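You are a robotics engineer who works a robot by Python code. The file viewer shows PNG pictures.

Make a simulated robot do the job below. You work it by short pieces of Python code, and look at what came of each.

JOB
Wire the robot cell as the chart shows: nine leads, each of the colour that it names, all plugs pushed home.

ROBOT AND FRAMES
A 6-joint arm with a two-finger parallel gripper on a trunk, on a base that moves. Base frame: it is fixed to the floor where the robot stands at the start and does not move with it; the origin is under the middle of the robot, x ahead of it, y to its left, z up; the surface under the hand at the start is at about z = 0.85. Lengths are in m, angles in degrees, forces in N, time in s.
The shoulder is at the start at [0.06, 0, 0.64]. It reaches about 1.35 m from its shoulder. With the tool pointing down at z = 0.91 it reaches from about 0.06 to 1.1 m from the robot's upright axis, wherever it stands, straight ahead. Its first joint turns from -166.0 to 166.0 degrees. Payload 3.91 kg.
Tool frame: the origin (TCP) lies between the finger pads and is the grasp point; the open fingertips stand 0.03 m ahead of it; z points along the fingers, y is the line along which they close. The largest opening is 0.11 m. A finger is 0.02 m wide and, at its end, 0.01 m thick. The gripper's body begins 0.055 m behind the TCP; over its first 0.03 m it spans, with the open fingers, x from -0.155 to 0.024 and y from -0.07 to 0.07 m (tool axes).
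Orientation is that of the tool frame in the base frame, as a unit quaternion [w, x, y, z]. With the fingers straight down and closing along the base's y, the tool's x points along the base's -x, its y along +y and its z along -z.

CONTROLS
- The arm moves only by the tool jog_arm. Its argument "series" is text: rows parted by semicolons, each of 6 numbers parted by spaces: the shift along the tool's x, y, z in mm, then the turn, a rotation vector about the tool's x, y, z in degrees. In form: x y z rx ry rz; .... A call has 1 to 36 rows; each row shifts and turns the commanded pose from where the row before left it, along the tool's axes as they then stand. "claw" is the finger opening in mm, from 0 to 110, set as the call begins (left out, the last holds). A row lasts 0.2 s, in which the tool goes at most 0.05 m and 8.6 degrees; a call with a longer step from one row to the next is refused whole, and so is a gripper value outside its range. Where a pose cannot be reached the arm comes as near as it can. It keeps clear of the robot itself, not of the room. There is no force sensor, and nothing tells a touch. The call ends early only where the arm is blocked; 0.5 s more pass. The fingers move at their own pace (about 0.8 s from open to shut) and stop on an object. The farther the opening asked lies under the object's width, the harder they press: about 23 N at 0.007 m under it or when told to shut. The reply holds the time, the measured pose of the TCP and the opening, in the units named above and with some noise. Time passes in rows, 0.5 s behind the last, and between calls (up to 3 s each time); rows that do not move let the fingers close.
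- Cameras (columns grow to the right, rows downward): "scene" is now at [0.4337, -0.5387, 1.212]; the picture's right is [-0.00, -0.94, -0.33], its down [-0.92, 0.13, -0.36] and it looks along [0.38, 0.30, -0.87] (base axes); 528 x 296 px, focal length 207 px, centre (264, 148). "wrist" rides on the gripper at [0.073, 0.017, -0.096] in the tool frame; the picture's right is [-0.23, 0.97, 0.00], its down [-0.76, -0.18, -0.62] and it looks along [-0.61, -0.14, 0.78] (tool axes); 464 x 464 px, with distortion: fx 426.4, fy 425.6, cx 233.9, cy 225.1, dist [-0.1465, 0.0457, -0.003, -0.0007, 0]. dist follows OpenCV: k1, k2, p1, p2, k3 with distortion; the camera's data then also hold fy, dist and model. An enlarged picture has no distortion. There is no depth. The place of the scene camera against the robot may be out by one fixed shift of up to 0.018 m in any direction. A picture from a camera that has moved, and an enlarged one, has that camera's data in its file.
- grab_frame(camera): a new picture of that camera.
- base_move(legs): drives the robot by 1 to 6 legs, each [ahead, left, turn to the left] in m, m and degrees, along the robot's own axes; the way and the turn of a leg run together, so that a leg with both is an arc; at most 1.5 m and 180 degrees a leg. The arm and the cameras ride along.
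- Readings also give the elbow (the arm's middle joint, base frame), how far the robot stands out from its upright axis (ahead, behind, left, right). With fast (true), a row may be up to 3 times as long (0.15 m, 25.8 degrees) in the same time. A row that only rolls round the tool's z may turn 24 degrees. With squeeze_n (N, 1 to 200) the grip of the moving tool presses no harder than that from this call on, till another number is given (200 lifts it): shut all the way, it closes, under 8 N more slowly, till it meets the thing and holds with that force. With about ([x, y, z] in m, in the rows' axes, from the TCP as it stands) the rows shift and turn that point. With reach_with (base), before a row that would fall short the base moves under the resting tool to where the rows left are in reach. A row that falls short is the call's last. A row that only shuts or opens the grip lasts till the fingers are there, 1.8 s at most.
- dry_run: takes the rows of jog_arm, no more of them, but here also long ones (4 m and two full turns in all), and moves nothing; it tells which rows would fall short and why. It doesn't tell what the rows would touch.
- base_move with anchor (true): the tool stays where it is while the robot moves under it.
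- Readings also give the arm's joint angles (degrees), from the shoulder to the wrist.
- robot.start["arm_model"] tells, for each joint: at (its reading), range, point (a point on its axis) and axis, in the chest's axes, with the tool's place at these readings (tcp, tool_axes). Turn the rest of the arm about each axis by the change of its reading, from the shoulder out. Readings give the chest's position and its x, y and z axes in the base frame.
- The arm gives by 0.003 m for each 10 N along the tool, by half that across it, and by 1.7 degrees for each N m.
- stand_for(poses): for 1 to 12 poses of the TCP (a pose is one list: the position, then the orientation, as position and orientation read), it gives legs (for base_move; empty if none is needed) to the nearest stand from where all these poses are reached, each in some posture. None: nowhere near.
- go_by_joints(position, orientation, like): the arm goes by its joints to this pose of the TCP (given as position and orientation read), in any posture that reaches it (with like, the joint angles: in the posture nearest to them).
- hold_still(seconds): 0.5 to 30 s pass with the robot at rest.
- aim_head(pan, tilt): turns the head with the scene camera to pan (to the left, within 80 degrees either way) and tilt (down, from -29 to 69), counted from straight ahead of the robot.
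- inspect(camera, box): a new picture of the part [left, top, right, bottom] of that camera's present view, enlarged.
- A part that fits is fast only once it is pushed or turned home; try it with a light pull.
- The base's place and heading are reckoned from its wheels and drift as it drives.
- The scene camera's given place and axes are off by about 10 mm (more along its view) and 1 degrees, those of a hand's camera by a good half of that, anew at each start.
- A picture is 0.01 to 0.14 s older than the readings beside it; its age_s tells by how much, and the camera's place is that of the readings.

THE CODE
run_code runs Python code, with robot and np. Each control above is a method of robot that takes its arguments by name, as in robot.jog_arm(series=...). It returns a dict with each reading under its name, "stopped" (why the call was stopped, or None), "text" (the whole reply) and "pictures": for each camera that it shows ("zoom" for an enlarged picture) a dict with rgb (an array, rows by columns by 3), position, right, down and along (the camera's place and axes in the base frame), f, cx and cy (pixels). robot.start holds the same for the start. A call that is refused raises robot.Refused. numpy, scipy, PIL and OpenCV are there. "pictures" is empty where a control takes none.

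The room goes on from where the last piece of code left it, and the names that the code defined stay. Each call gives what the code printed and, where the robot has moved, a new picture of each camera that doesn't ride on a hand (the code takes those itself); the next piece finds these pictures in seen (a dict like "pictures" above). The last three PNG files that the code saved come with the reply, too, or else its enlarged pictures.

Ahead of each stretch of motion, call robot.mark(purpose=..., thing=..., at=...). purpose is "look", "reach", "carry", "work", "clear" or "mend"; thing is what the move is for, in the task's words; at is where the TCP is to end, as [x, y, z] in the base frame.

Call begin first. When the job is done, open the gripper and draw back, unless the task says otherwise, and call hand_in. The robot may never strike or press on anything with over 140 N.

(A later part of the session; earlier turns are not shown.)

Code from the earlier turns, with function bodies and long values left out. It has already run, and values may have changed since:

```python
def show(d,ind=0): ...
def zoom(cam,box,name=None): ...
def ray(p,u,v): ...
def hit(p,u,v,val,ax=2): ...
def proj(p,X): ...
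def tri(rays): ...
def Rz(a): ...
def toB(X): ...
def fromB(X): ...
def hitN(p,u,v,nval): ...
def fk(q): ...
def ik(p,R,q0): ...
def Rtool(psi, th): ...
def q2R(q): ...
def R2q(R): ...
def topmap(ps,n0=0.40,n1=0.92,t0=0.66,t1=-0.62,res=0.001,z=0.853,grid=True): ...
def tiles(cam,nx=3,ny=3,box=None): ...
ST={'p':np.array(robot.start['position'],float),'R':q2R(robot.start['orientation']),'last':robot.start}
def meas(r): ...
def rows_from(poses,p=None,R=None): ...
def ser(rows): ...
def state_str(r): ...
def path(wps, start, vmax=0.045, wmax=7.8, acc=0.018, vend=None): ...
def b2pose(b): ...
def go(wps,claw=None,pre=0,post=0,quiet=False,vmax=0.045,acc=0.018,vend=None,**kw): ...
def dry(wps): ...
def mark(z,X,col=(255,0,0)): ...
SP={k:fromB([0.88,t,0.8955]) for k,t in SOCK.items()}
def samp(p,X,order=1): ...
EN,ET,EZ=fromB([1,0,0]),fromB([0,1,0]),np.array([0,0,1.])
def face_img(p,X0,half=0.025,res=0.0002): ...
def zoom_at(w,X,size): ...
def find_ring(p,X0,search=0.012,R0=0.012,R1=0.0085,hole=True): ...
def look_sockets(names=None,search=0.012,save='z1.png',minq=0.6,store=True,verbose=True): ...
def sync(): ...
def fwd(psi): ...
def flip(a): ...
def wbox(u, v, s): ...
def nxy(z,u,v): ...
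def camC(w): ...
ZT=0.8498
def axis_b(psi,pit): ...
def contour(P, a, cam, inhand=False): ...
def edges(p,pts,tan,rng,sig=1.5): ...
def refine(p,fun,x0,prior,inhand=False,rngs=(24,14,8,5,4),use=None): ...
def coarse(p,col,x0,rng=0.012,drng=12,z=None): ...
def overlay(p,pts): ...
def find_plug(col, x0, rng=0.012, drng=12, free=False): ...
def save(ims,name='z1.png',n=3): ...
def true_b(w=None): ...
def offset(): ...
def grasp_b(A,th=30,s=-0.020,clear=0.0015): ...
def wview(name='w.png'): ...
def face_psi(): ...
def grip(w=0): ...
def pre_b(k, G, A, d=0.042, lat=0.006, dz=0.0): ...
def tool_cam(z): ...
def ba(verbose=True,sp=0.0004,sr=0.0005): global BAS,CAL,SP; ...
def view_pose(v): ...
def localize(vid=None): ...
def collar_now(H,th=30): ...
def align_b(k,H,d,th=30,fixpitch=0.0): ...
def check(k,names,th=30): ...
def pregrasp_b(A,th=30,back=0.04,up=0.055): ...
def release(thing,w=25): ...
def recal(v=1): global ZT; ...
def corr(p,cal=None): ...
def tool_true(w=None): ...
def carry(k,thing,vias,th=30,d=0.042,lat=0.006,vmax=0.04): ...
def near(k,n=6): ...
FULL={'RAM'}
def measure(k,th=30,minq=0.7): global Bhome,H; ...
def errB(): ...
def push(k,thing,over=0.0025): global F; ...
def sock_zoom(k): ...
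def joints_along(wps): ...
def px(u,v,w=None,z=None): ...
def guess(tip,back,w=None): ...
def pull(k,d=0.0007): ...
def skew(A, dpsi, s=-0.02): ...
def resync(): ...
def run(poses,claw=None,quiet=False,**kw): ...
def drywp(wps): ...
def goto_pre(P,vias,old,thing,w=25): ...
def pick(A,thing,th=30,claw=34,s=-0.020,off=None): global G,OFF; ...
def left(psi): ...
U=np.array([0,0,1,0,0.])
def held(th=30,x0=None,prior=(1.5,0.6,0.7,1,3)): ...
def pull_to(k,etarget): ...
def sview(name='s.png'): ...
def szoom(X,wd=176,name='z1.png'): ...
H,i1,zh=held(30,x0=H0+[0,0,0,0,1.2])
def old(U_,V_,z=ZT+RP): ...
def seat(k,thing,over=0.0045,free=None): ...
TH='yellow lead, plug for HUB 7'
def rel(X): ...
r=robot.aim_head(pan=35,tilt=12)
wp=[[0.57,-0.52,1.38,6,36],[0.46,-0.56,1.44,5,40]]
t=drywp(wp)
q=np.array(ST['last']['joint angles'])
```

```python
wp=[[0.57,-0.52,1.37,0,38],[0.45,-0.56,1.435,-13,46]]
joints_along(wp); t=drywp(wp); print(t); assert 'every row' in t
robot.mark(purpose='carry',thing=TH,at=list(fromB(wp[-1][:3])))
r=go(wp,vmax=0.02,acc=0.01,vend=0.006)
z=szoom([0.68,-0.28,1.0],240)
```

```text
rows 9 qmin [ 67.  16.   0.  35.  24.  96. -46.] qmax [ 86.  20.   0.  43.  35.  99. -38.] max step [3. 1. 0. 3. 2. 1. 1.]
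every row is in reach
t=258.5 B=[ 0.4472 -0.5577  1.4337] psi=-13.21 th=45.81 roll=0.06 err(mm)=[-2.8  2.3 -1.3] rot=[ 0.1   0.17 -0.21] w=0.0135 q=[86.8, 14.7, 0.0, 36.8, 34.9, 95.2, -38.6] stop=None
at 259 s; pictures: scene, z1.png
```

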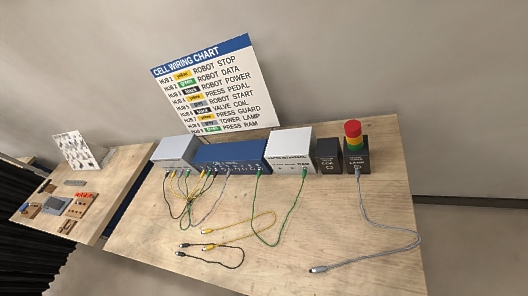

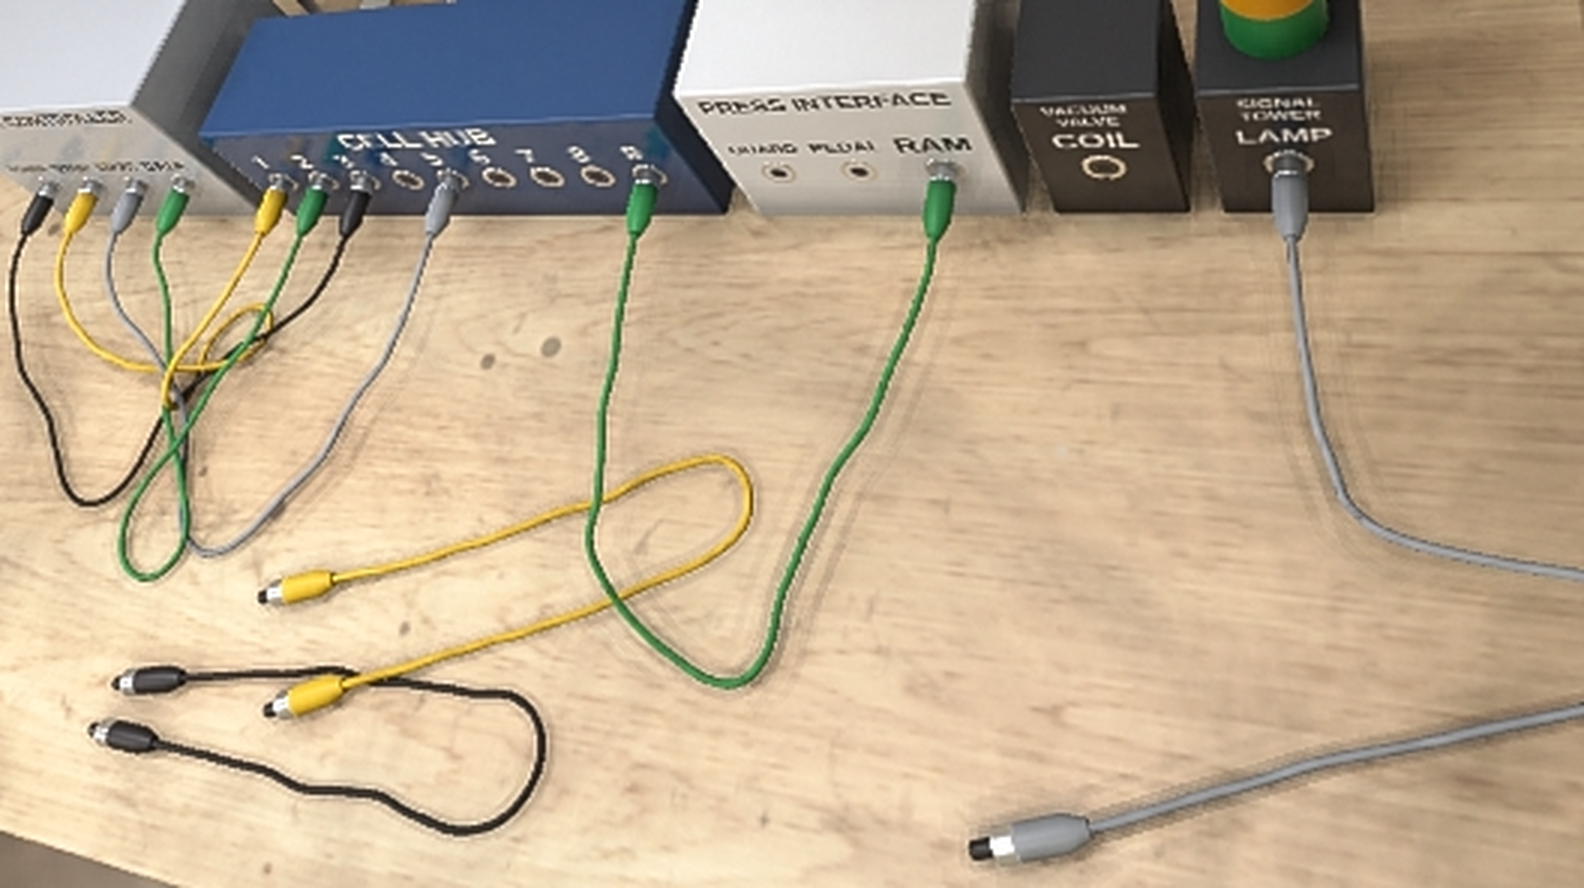

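```python
TS=tiles('scene',4,2,[140,140,440,296])
topmap(TS,n0=0.44,n1=0.90,t0=0.45,t1=-0.65,res=0.0008,z=ZT+0.003).save('map.png')
w=wview()
```

```text
at 264 s; pictures: map.png, w.png
```

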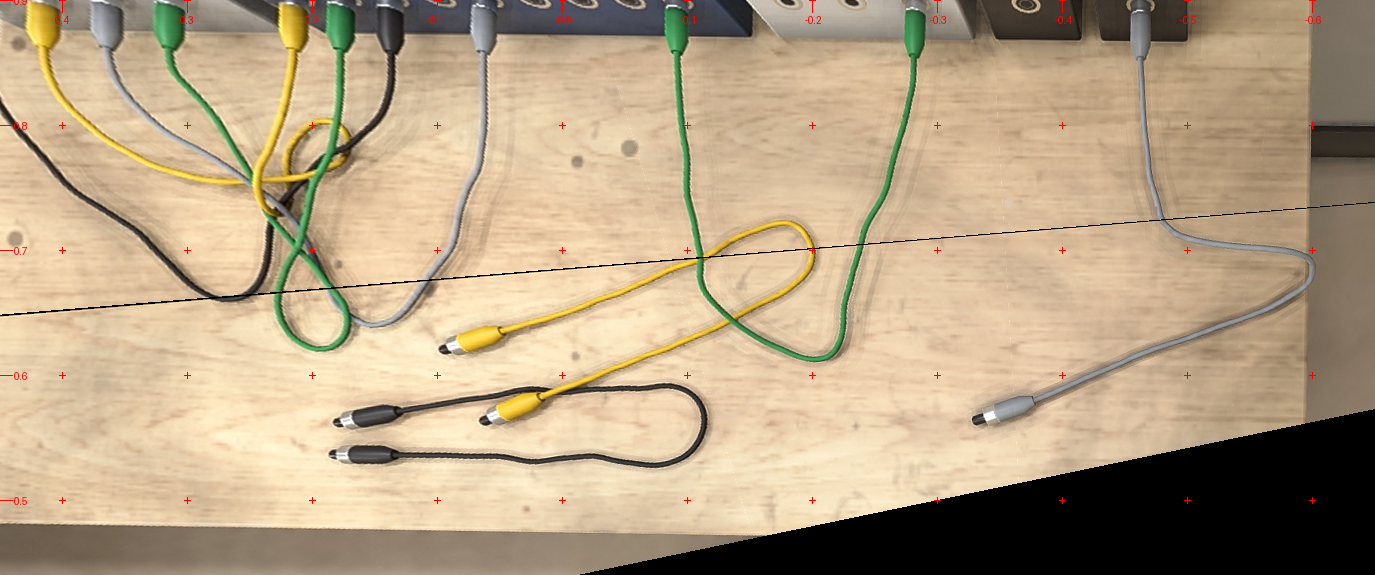

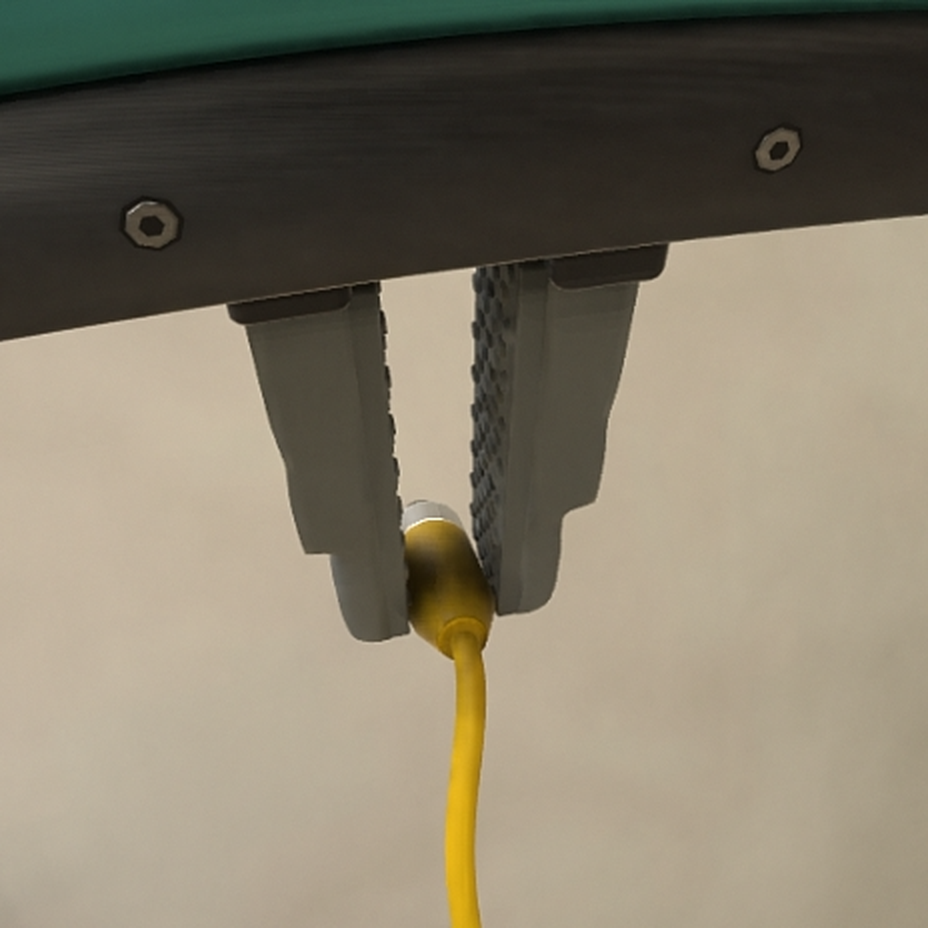

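```python
robot.mark(purpose='carry',thing=TH,at=list(SP['H7']-0.072*EN+[0,0,0.025]))
r=robot.aim_head(pan=80,tilt=-10); ST['last']=r
vias=[[0.48,-0.53,1.475,-18,48],[0.60,-0.46,1.48,-25,52],[0.685,-0.435,1.45,-25,52],[0.695,-0.36,1.35,-18,44],[0.685,-0.25,1.235,-10,36],[0.69,-0.14,1.12,-3,31],[0.73,-0.07,1.02,0,30],[0.778,-0.047,0.955,0,30]]
joints_along(vias); t=drywp(vias); print(t); assert 'every row' in t
OFF0=np.array([-0.003,0.002,-0.001,0,0])
r=carry('H7',TH,vias,vmax=0.031)
measure('H7')
```

```text
rows 24 qmin [ 27.  -4.   0.  27.   4.  45. -37.] qmax [ 86.  19.   0. 101.  34.  97.  -9.] max step [ 5.  4.  0. 10.  5.  5.  5.]
every row is in reach
t=274.6 B=[ 0.8006 -0.0435  0.9267] psi=-0.50 th=29.90 roll=0.37 err(mm)=[-3.6  0.6  0.8] rot=[ 0.38  0.1  -0.14] w=0.0135 q=[26.8, 5.8, 0.0, 101.4, 4.1, 42.9, -7.4] stop=None
H7 [-0.27 -0.11] 10.42 7.72 0.71 dep 0.206
H8 [ 0.63 -6.44] 12.18 10.16 0.13 dep 0.211
H6 [-0.19 -0.2 ] 10.41 7.72 0.65 dep 0.201
held candidates [(np.float64(19.2), [34.6, 0.2, -25.0, 0.1, 2.2]), (np.float64(19.1), [34.0, 0.2, -24.8, 0.1, 2.0]), (np.float64(19.0), [34.0, 0.2, -24.8, 0.1, 2.0]), (np.float64(14.9), [53.3, -2.7, -37.5, -0.1, 3.8])]
held [ 34.01   0.2  -24.8    0.12   2.02]
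localize 1 shift [ 0.48  0.22 -0.08] res 0.2
collar-socket mm [-37.67   5.1    0.94] yaw -0.17 pitch 0.64
at 275 s; pictures: scene, z2.png, z1.png
```

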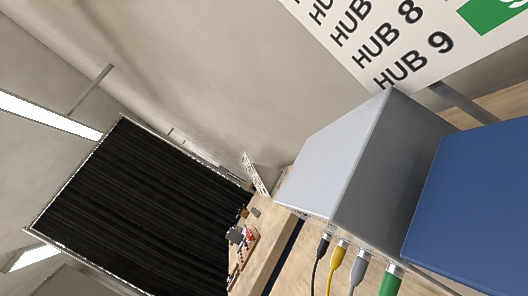

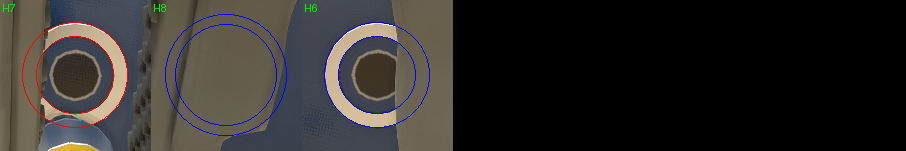

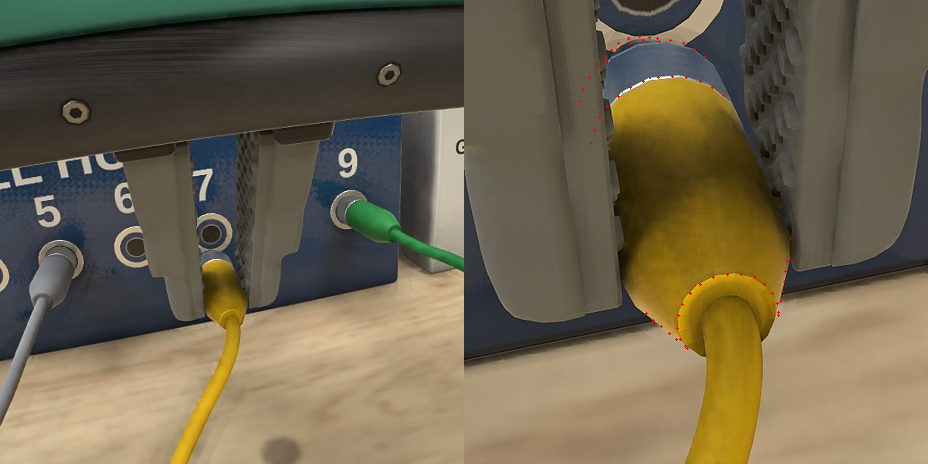

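```python
seat('H7',TH,over=0.0048,free=-3.0)
```

```text
t=276.5 B=[ 0.8383 -0.0484  0.9254] psi=-0.47 th=28.95 roll=0.31 err(mm)=[-8.3  1.2  0. ] rot=[ 0.31  1.05 -0.29] w=0.0135 q=[26.8, 9.7, 0.0, 96.5, 4.0, 44.9, -7.4] stop=None
give mm [-4.7  0.6 -0.8]
give 5.1
t=277.5 B=[ 0.8377 -0.0484  0.9251] psi=-0.53 th=29.81 roll=0.25 err(mm)=[-1.7  1.1 -0.3] rot=[ 0.25  0.19 -0.35] w=0.0135 q=[26.9, 9.3, 0.0, 97.1, 4.3, 43.8, -7.7] stop=None
give after pull -0.6
at 278 s; pictures: scene, z3.png
```

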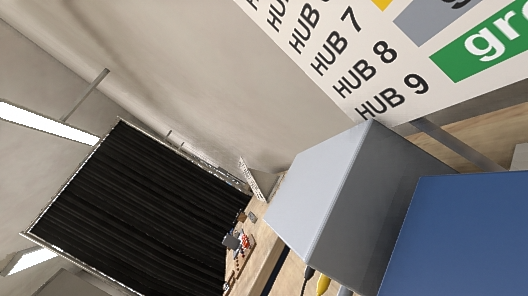

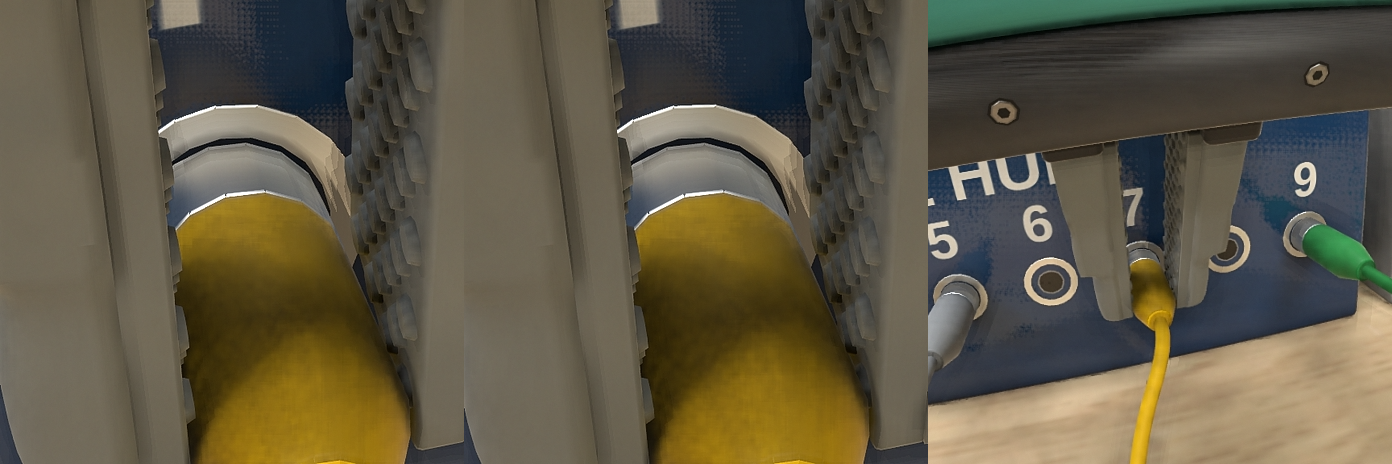

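```python
FULL.add('H7')
TH='yellow lead, plug for PRESS GUARD'
w=goto_pre(np.array([0.655,-0.275,0.96,-85,30]),[[0.745,-0.11,0.97,-30,30]],'yellow lead, plug in HUB 7',TH)
```

```text
rows 15 qmin [ 27.   1.   0.  96. -30.  44.  -8.] qmax [ 39.   9.   0. 103.   4.  66.  77.] max step [2. 3. 0. 2. 5. 2. 9.]
every row is in reach
t=281.9 B=[ 0.6522 -0.2743  0.9588] psi=-85.53 th=29.84 roll=-0.14 err(mm)=[-5.8  2.7 -2.2] rot=[ 0.15  0.15 -0.54] w=0.0247 q=[39.3, 2.8, 0.0, 101.4, -30.0, 66.3, 77.2] stop=None
at 282 s; pictures: scene, w.png
```

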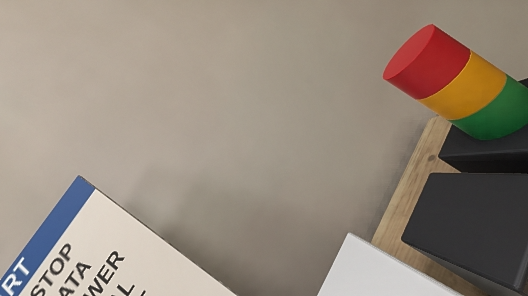

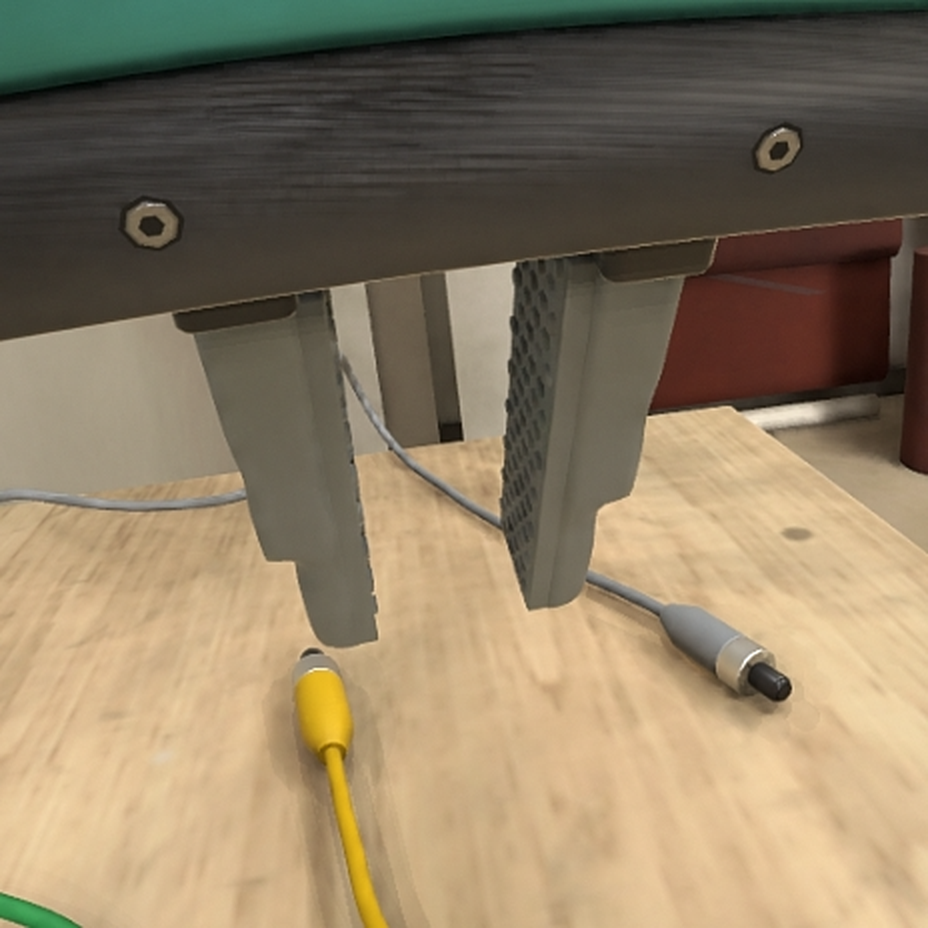

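```python
YR1=guess((312,651),(332,752)); YR1,i1=find_plug('yellow',YR1,0.004,drng=6)
G2=guess((783,687),(667,611)); G2,i2=find_plug('grey',G2,0.002,drng=3); save([i1,i2],'z3.png')
e=pick(YR1,TH,s=-0.021)
assert np.abs(e[:3]).max()<0.0035
r=grip(0)
assert 0.0125<r['grip_width']<0.0148
vias=[ST['b']+[0.004,0.003,0.03,3,0],[0.735,-0.28,0.95,-35,30],[0.78,-0.212,0.945,-6,30]]
print(drywp(vias))
OFF0=np.array([-0.0035,0.002,-0.001,0,0])
r=carry('GUARD',TH,vias,lat=0.007)
measure('GUARD')
```

```text
guess [ 0.6937 -0.3789] -81.4 len 0.0527
yellow collar [ 693.86 -378.61  -81.07    0.      0.  ] coarse 0.99 fit 0.84 {0: 1.3, 1: 0.5, 2: 0.5, 3: 0.3, 4: 0.5, 5: 0.7, 6: 2.1}
guess [ 0.567  -0.3469] 110.1 len 0.0508
grey collar [ 567.16 -343.5   109.64    0.     -0.  ] coarse 0.63 fit 0.79 {0: 0.9, 1: 0.4, 2: 0.0, 3: 0.4, 4: 1.0, 6: 1.1}
off [-0.0055  0.0027 -0.0017 -0.4247 -0.1785] true-goal [ 0.11 -0.51  0.42  0.04  0.04] None
t=285.1 B=[ 0.6899 -0.3485  0.8831] psi=-80.98 th=30.04 roll=-0.49 err(mm)=[-4.7  2.5 -2. ] rot=[ 0.06  0.5  -0.33] w=0.0139 q=[44.6, 9.5, 0.0, 101.6, -30.8, 55.9, 71.9] stop=None
every row is in reach
t=288.6 B=[ 0.8005 -0.1968  0.9247] psi=-0.89 th=29.70 roll=0.20 err(mm)=[-3.2  1.3 -1.2] rot=[ 0.21  0.29 -0.54] w=0.0139 q=[39.7, 8.9, 0.0, 97.8, 12.5, 45.4, -24.4] stop=None
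GUARD [-0.29  0.64] 10.35 7.74 0.82 dep 0.204
PEDAL [-0.15  0.59] 10.35 7.7 0.56 dep 0.211
held candidates [(np.float64(18.6), [31.0, 0.1, -24.8, 0.2, 1.2]), (np.float64(18.6), [31.0, 0.1, -24.9, 0.2, 1.2]), (np.float64(18.6), [31.1, 0.1, -24.9, 0.2, 1.3]), (np.float64(18.5), [31.2, 0.1, -24.9, 0.2, 1.3])]
held [ 31.15   0.06 -24.92   0.22   1.26]
localize 1 shift [-0.47  0.34 -0.46] res 0.1
collar-socket mm [-40.38   6.31  -0.67] yaw -0.42 pitch -0.29
at 289 s; pictures: scene, z3.png, z2.png, z1.png
```

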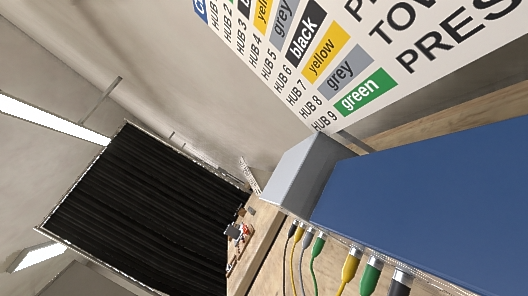

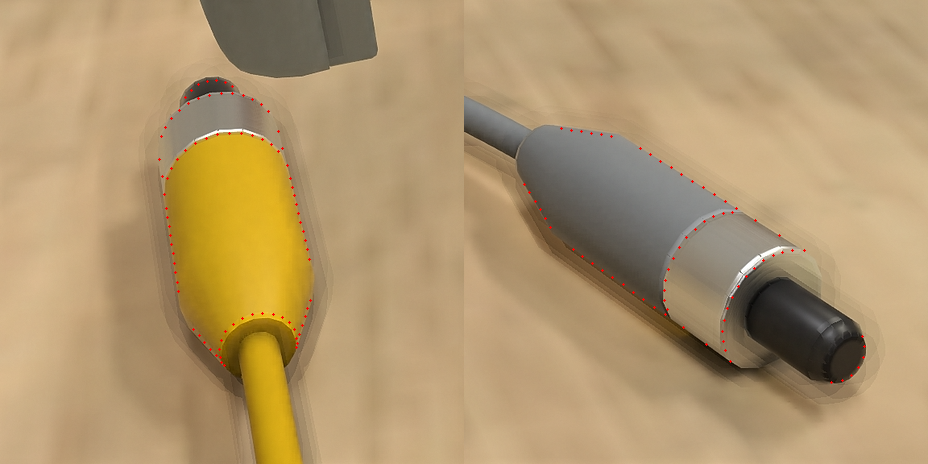

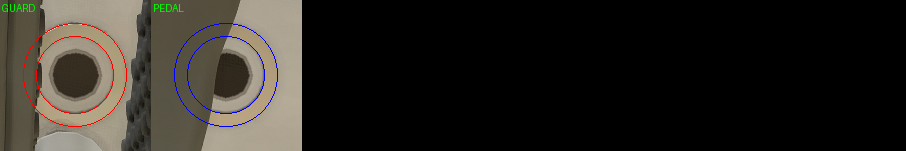

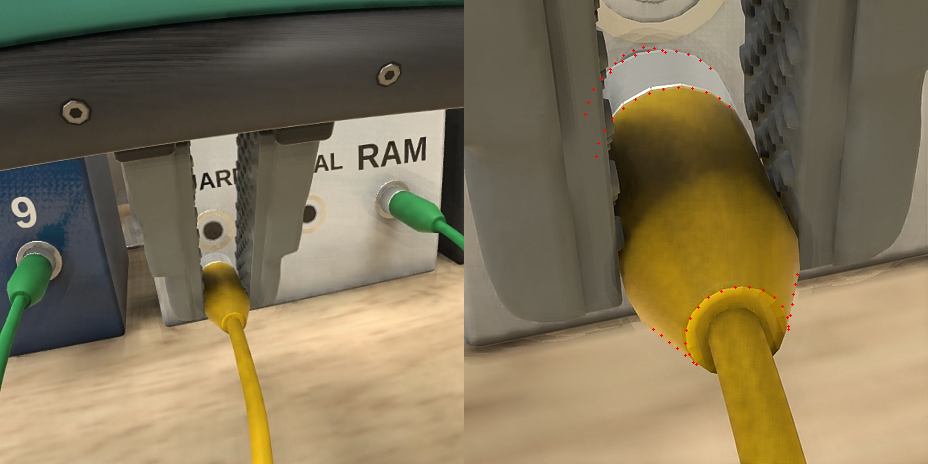

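```python
seat('GUARD',TH,over=0.0046,free=-3.4)
```

```text
t=290.8 B=[ 0.8412 -0.2021  0.9264] psi=-0.51 th=28.86 roll=0.18 err(mm)=[-7.5  2.9 -0.5] rot=[ 0.18  1.14 -0.58] w=0.0139 q=[39.1, 13.0, 0.0, 92.2, 11.8, 47.4, -23.6] stop=None
give mm [-4.3  1.5  0.6]
give 4.5
t=291.7 B=[ 0.8416 -0.2036  0.9252] psi=-0.58 th=29.96 roll=0.05 err(mm)=[-0.5  1.3 -1.7] rot=[ 0.05  0.04 -0.66] w=0.0139 q=[39.2, 12.6, 0.0, 92.9, 12.2, 46.3, -23.9] stop=None
give after pull -1.9
at 292 s; pictures: scene, z3.png
```

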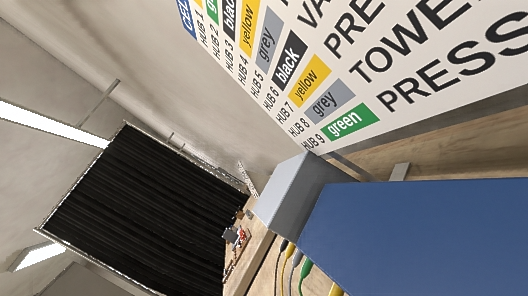

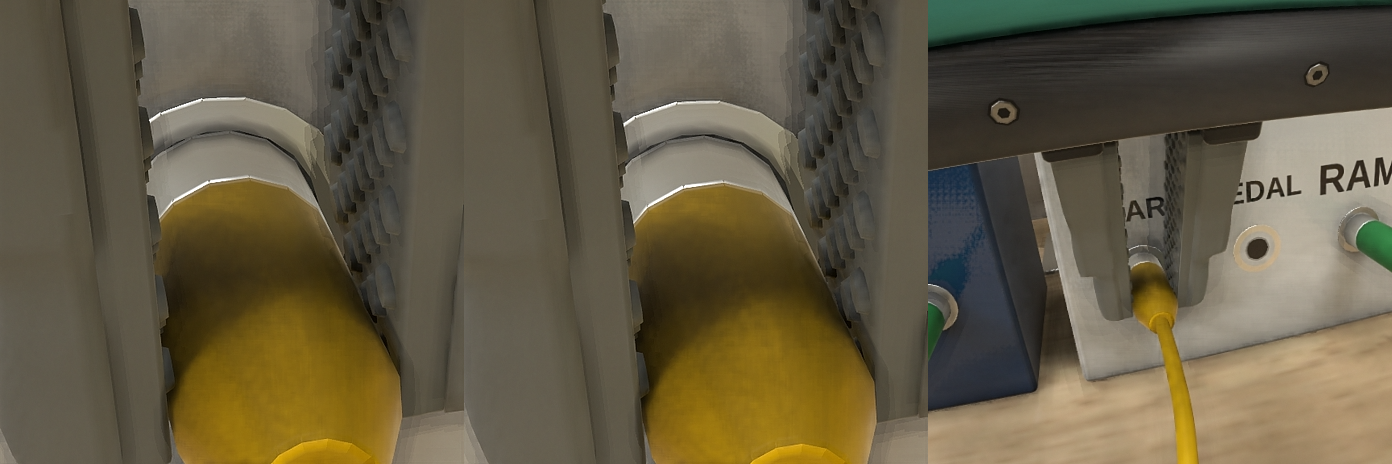

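```python
FULL.add('GUARD'); OFF0=np.array([-0.003,0.002,0.0,0,0])
TH='yellow lead, plug for HUB 4'
YM1=np.array([0.623,0.085,108.])
w=goto_pre(pregrasp_b(YM1,back=0.048,up=0.065),[[0.74,-0.12,0.975,45,30]],'yellow lead, plug in PRESS GUARD',TH)
```

```text
rows 18 qmin [  31.    5.    0.   91.   12.   47. -122.] qmax [ 41.  13.   0. 101.  31.  90. -25.] max step [2. 2. 0. 2. 4. 3. 9.]
every row is in reach
t=296.9 B=[0.6475 0.0103 0.9475] psi=107.62 th=30.36 roll=-0.09 err(mm)=[-2.5  1.2 -0.9] rot=[ 0.37  0.02 -0.38] w=0.025 q=[31.0, 4.1, 0.0, 101.3, 26.7, 89.6, -121.4] stop=None
at 297 s; pictures: scene, w.png
```

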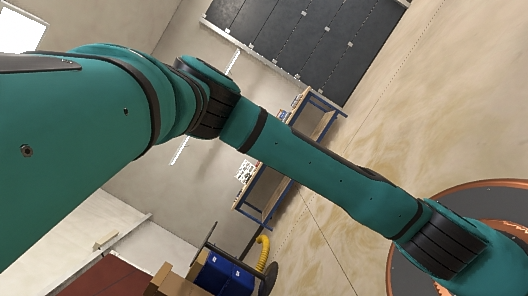

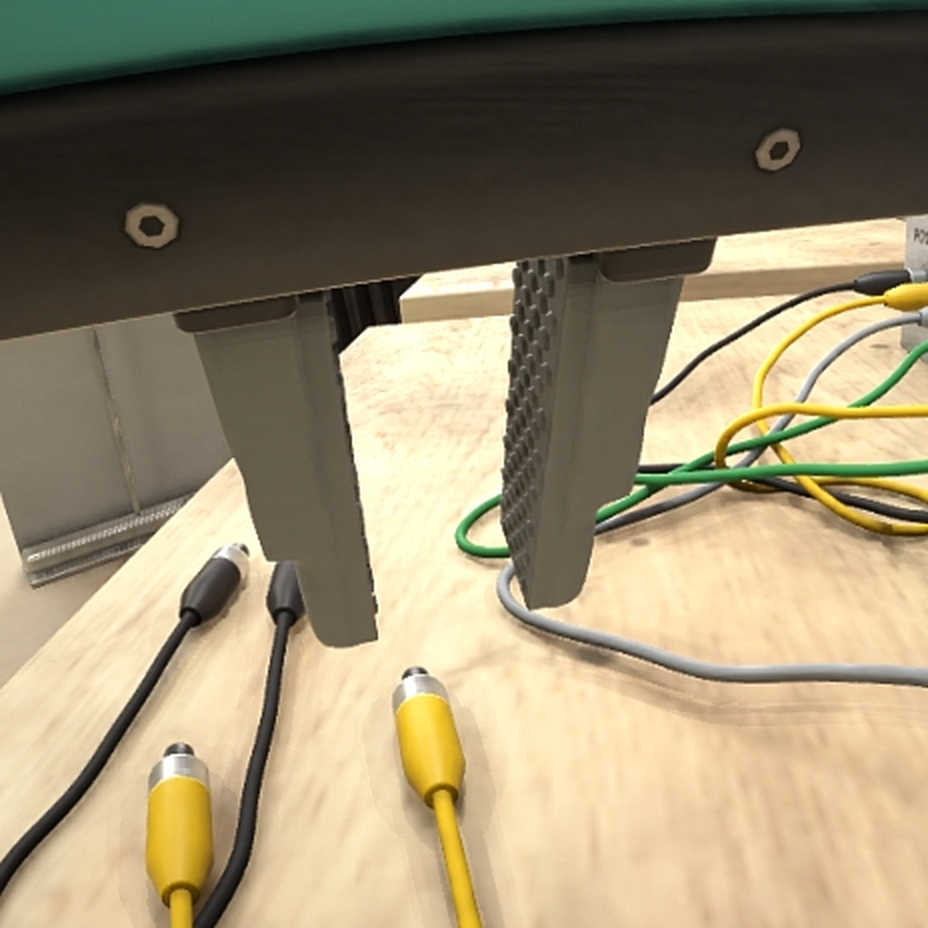

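```python
YM1=guess((414,669),(441,797)); YM1,i1=find_plug('yellow',YM1,0.003,drng=6)
YM2=guess((179,745),(181,896)); YM2,i2=find_plug('yellow',YM2,0.003,drng=6)
BD2=guess((243,546),(190,618)); BD1=guess((288,535),(285,618)); save([i1,i2],'z3.png')
e=pick(YM1,TH,s=-0.021)
assert np.abs(e[:3]).max()<0.0035
r=grip(0)
assert 0.0125<r['grip_width']<0.0148
vias=[ST['b']+[0.004,0.0,0.03,-3,0],[0.70,0.06,0.952,52,30],[0.775,0.065,0.952,8,30]]
print(drywp(vias))
r=carry('H4',TH,vias,lat=0.006)
measure('H4')
```

```text
guess [0.6215 0.0774] 106.1 len 0.0537
yellow collar [621.23  77.69 106.57  -0.     0.  ] coarse 0.99 fit 0.88 {0: 1.1, 1: 0.5, 2: 0.1, 3: 0.5, 4: 0.5, 5: 0.4, 6: 2.0}
guess [0.5656 0.0448] 113.9 len 0.0534
yellow collar [565.45  45.09 113.82   0.     0.  ] coarse 0.99 fit 0.9 {0: 0.7, 1: 0.0, 2: 0.2, 3: 0.6, 4: 0.5, 5: 0.4, 6: 2.1}
guess [0.5342 0.1626] 91.0 len 0.0546
guess [0.5581 0.1593] 106.6 len 0.0673
off [-0.003   0.0019 -0.0004 -0.492   0.4266] true-goal [ 1.34  2.19  0.73  0.04 -0.12] None
t=299.2 B=[0.6322 0.0506 0.8838] psi=106.56 th=30.02 roll=0.02 err(mm)=[-0.9  4.3  0. ] rot=[ 0.42  0.14 -0.51] w=0.0134 q=[27.7, 3.4, 0.0, 108.9, 27.7, 81.4, -120.9] stop=None
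every row is in reach
t=303.7 B=[0.8035 0.0671 0.9264] psi=-0.73 th=29.67 roll=0.39 err(mm)=[-1.3  3.2  1.4] rot=[ 0.39  0.33 -0.37] w=0.0134 q=[17.0, 5.8, 0.0, 101.4, -3.0, 42.9, 6.6] stop=None
H4 [0.07 0.57] 10.36 7.69 0.84 dep 0.205
H6 [0.28 0.61] 10.4 7.7 1.01 dep 0.214
held candidates [(np.float64(18.9), [31.0, 0.4, -25.9, 1.1, 1.3]), (np.float64(18.9), [31.1, 0.4, -25.9, 1.2, 1.3]), (np.float64(18.8), [31.9, 0.3, -26.3, 1.2, 1.6]), (np.float64(16.1), [34.3, -1.5, -26.0, -1.1, 4.1])]
held [ 31.05   0.43 -25.93   1.15   1.33]
localize 2 shift [-0.41 -0.05 -0.43] res 0.8
collar-socket mm [-39.87   6.85  -0.19] yaw 0.29 pitch 0.02
at 304 s; pictures: scene, z3.png, z2.png, z1.png
```

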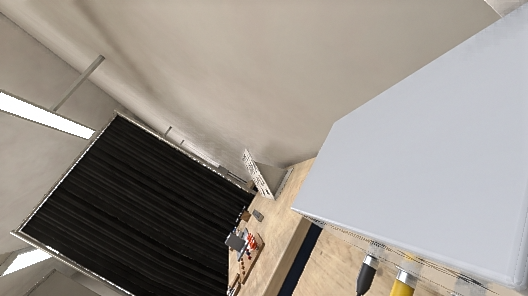

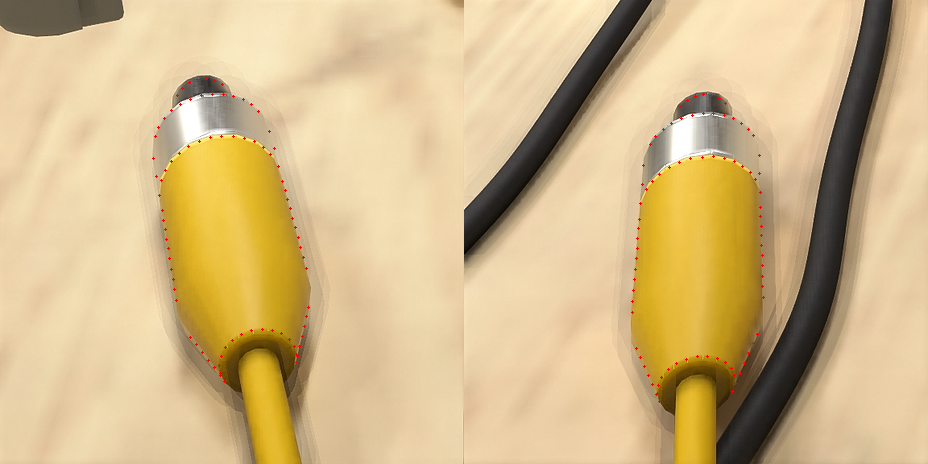

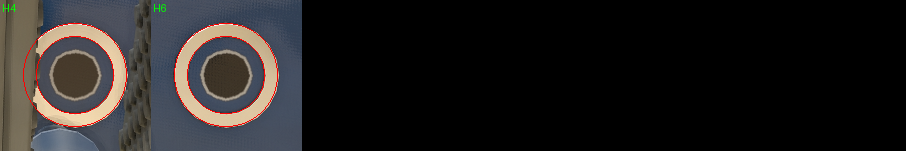

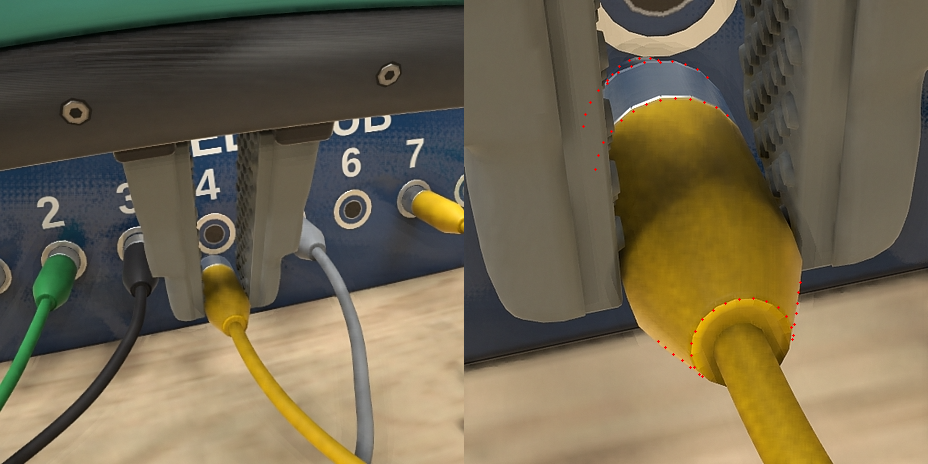

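```python
seat('H4',TH,over=0.0046,free=-2.0)
```

```text
t=305.8 B=[0.8434 0.0604 0.9272] psi=-0.97 th=29.21 roll=0.25 err(mm)=[-5.9  3.5  1.7] rot=[ 0.26  0.78 -0.33] w=0.0134 q=[17.7, 9.9, 0.0, 96.3, -2.7, 44.8, 5.8] stop=None
give mm [-4.6  0.3  0.2]
give 3.7
t=306.7 B=[0.8429 0.0604 0.9267] psi=-0.99 th=29.82 roll=0.37 err(mm)=[-0.5  3.4  1.2] rot=[ 0.37  0.18 -0.35] w=0.0134 q=[17.8, 9.5, 0.0, 96.8, -2.7, 43.8, 5.8] stop=None
give after pull -0.7
at 307 s; pictures: scene, z3.png
```

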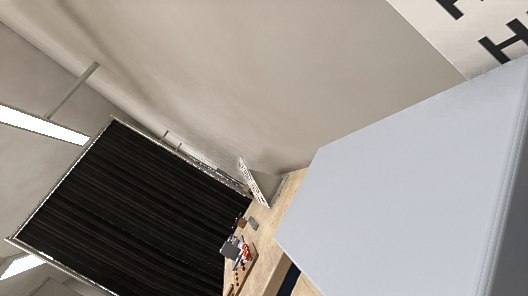

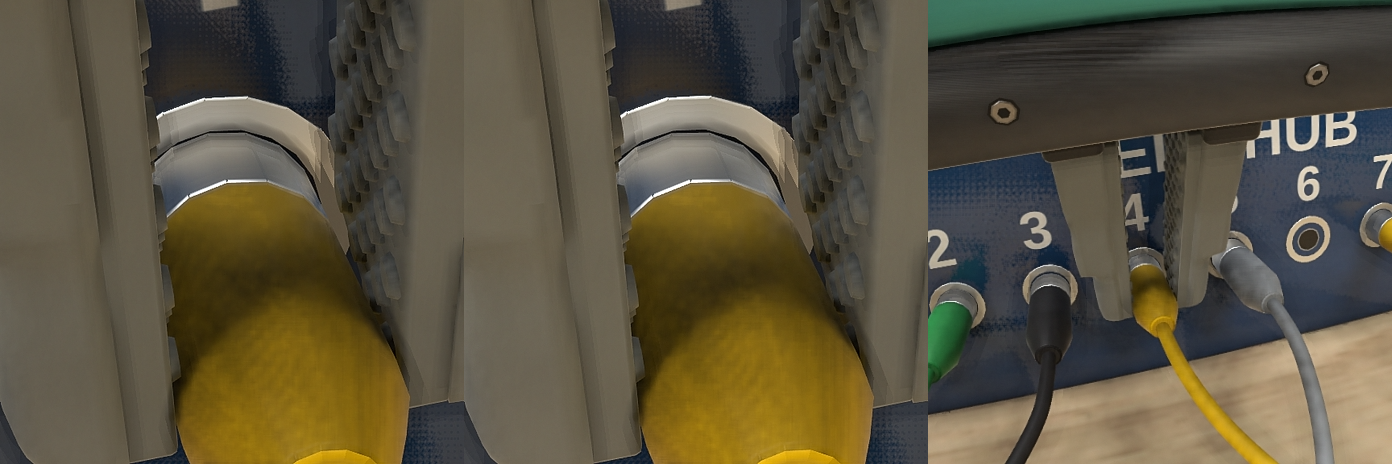

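```python
FULL.add('H4'); OFF0=np.array([-0.002,0.0025,0.0005,0,0])
TH='yellow lead, plug for PRESS PEDAL'
w=goto_pre(pregrasp_b(YM2,back=0.042,up=0.06),[[0.73,0.02,0.972,48,30]],'yellow lead, plug in HUB 4',TH,w=23)
```

```text
rows 18 qmin [  18.    1.    0.   96.   -3.   44. -130.] qmax [ 34.   9.   0. 105.  31.  93.   5.] max step [ 2.  2.  0.  2.  6.  4. 13.]
every row is in reach
t=311.9 B=[ 0.5944 -0.0198  0.9447] psi=113.47 th=30.51 roll=-0.17 err(mm)=[-2.   3.2  1.8] rot=[ 0.53  0.05 -0.34] w=0.0224 q=[34.4, 0.7, 0.0, 105.6, 24.1, 92.6, -129.8] stop=None
at 312 s; pictures: scene, w.png
```

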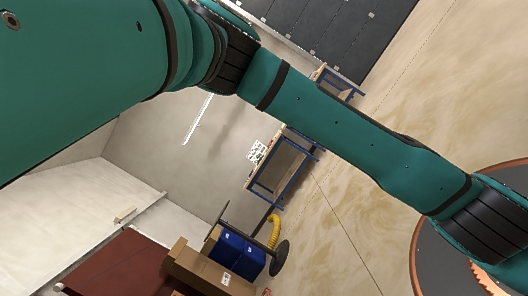

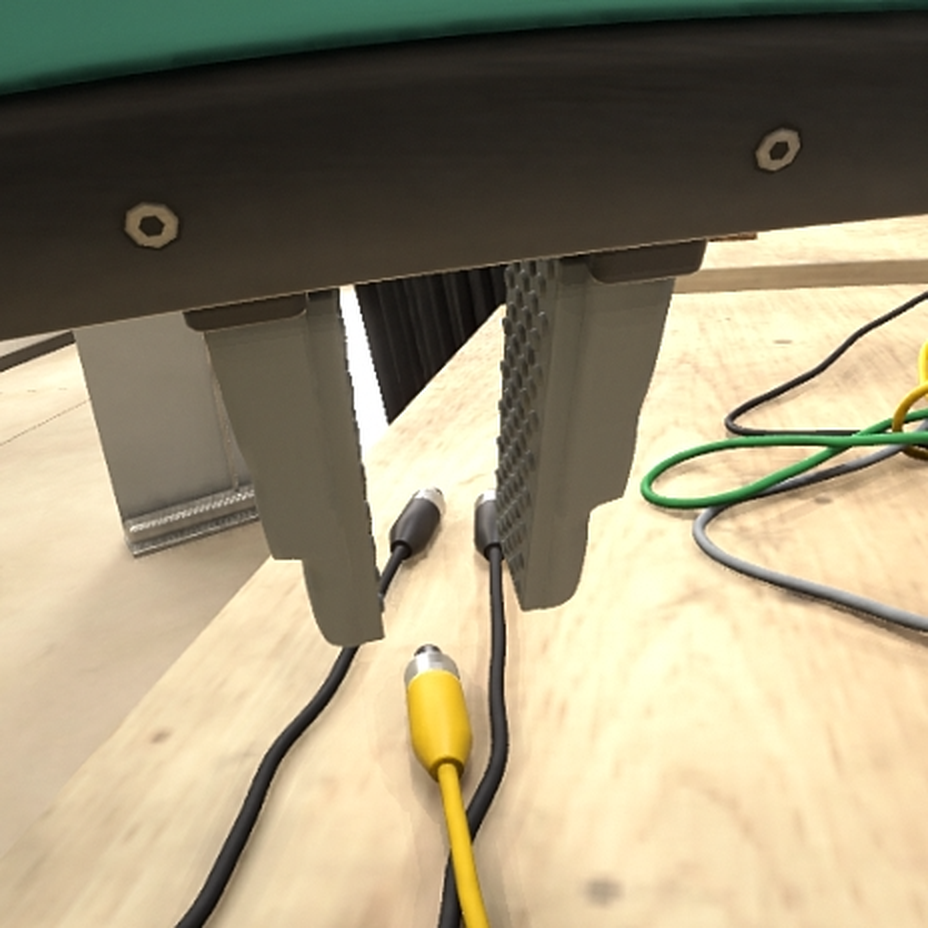

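```python
YM2=guess((428,647),(448,768)); YM2,i1=find_plug('yellow',YM2,0.003,drng=6); save([i1])
def rel(X,A): return np.round(Rz(-A[2])@np.r_[X[:2]-A[:2],0]*1e3,1)[:2]
for uv in [(498,660),(498,700),(500,740),(494,775),(480,808)]: print('right strand',rel(px(*uv,z=ZT+0.0021),YM2))
for uv in [(345,660),(320,700),(285,742),(262,780),(245,830)]: print('left strand',rel(px(*uv,z=ZT+0.0021),YM2))
```

```text
guess [0.5643 0.0508] 109.6 len 0.0531
yellow collar [564.03  50.53 109.67   0.     0.  ] coarse 0.99 fit 0.86 {0: 0.5, 1: 0.5, 2: 0.5, 3: 0.6, 4: 0.6, 5: 1.4, 6: 2.1}
right strand [  9.6 -19.5]
right strand [ -9.2 -16.5]
right strand [-25.7 -14.3]
right strand [-38.1 -10.8]
right strand [-48.2  -6. ]
left strand [22.4 24.6]
left strand [ 3.8 31.6]
left strand [-12.7  40.4]
left strand [-26.5  45.2]
left strand [-43.3  47.8]
at 312 s; pictures: z1.png
```

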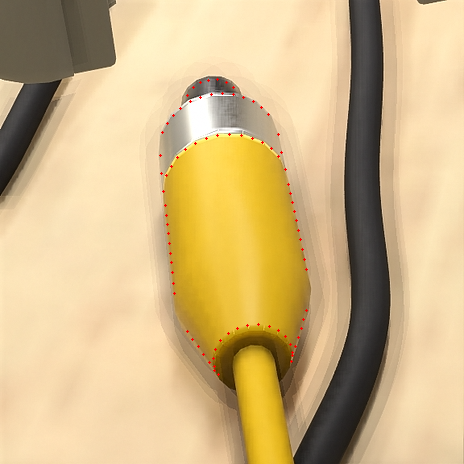

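```python
OFF=offset()+[0,0,0.0002,0,0]; print(OFF)
G=grasp_b(YM2,30,s=-0.021); f5=np.r_[fwd(G[3]),0,0]; l5=np.r_[left(G[3]),0,0]
Gf=G+0.0115*l5
robot.mark(purpose='reach',thing=TH,at=list(fromB(Gf[:3])))
r=go([G-OFF-0.005*f5+0.02*U,G-OFF+0.0046*U+0.0005*l5,G-OFF+0.006*l5+0.004*U,Gf-OFF+0.0035*U,Gf-OFF],vmax=0.016,acc=0.008,vend=0.0015)
print(np.round((true_b()-Gf)*[1e3,1e3,1e3,1,1],2))
w=wview()
```

```text
[-0.0021  0.0037  0.0016 -0.3927  0.4328]
t=314.5 B=[0.5646 0.0198 0.8844] psi=109.84 th=30.23 roll=0.06 err(mm)=[-1.1  5.7  2.6] rot=[ 0.6   0.28 -0.22] w=0.0228 q=[31.5, -1.8, 0.0, 114.7, 25.9, 84.0, -127.0] stop=None
[0.47 1.59 0.71 0.12 0.15]
at 315 s; pictures: scene, w.png
```

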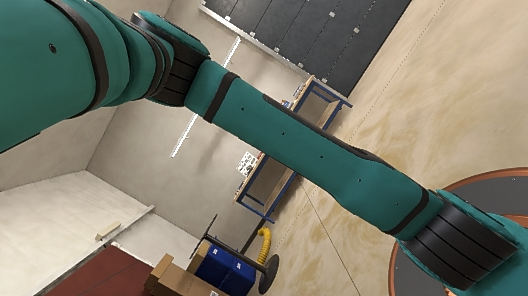

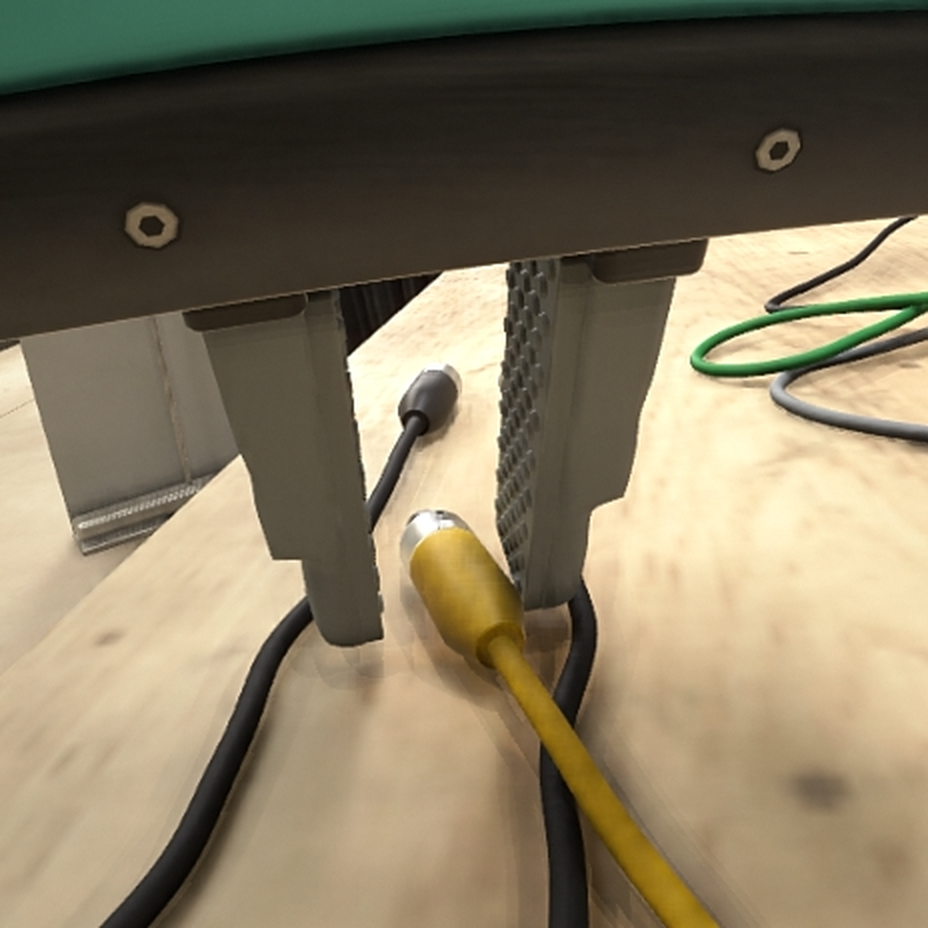

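```python
r=grip(0)
assert 0.0125<r['grip_width']<0.0148
vias=[ST['b']+[0.0,0.004,0.035,-3,0],[0.59,0.035,1.05,82,30],[0.66,-0.06,1.11,45,30],[0.735,-0.19,1.04,14,30],[0.778,-0.24,0.955,2,30]]
t=drywp(vias); print(t); assert 'every row' in t
OFF0=np.array([-0.0035,0.002,-0.001,0,0])
r=carry('PEDAL',TH,vias,lat=0.007,vmax=0.036)
measure('PEDAL')
```

```text
t=315.5 B=[0.5634 0.0179 0.8829] psi=109.80 th=30.10 roll=0.24 err(mm)=[-2.3  3.9  1.1] rot=[ 0.42  0.4  -0.26] w=0.0136 q=[31.5, -1.8, 0.0, 114.8, 25.8, 84.0, -126.9] stop=None
every row is in reach
t=320.5 B=[ 0.799  -0.2453  0.9232] psi=-0.50 th=29.90 roll=0.37 err(mm)=[-4.5  0.9 -2.7] rot=[ 0.38  0.1  -0.14] w=0.0136 q=[43.7, 10.3, 0.0, 96.1, 15.4, 46.4, -29.9] stop=None
PEDAL [ 0.51 -0.19] 10.37 7.73 0.77 dep 0.205
held candidates [(np.float64(18.6), [31.3, 0.1, -25.2, 0.5, -0.1]), (np.float64(18.5), [31.6, 0.1, -25.2, 0.5, -0.1]), (np.float64(18.5), [31.8, 0.1, -25.3, 0.5, 0.0]), (np.float64(18.2), [32.1, 0.1, -25.4, 0.5, 0.2])]
held [ 31.65   0.09 -25.28   0.48  -0.02]
localize 1 shift [-0.18 -0.49  0.26] res 0.1
collar-socket mm [-40.71   5.71  -1.54] yaw 0.04 pitch -1.29
at 321 s; pictures: scene, z2.png, z1.png
```

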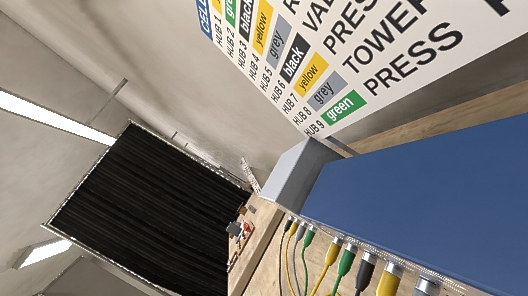

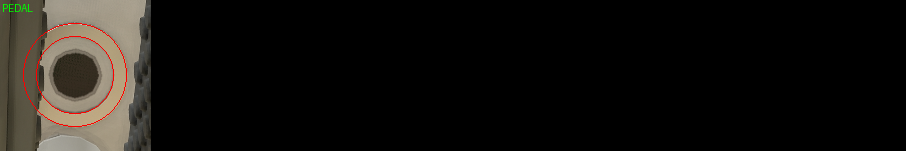

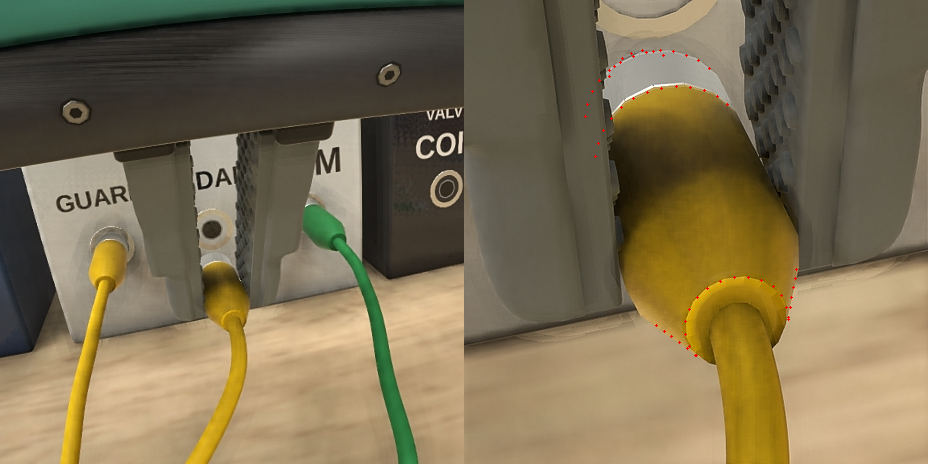

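```python
Bhome=align_b('PEDAL',H,0.0,30,fixpitch=0.9); print(Bhome)
seat('PEDAL',TH,over=0.0046,free=-3.9)
```

```text
localize 1 shift [-0.18 -0.49  0.26] res 0.1
collar-socket mm [-40.71   5.71  -1.54] yaw 0.04 pitch -1.29
[ 0.8436 -0.2521  0.9268 -0.3947 31.1644]
t=322.6 B=[ 0.8395 -0.2509  0.9258] psi=-0.78 th=30.28 roll=0.28 err(mm)=[-8.7  1.2 -1.4] rot=[ 0.29  0.88 -0.38] w=0.0136 q=[42.8, 14.1, 0.0, 91.0, 14.7, 47.2, -28.3] stop=None
give mm [-4.3  0.3  1.3]
give 4.5
t=323.6 B=[ 0.8402 -0.2496  0.9243] psi=-1.09 th=31.04 roll=0.16 err(mm)=[-1.4  2.6 -2.9] rot=[ 0.16  0.12 -0.69] w=0.0136 q=[42.9, 13.7, 0.0, 91.7, 15.1, 46.0, -28.6] stop=None
give after pull -1.5
at 324 s; pictures: scene, z3.png
```

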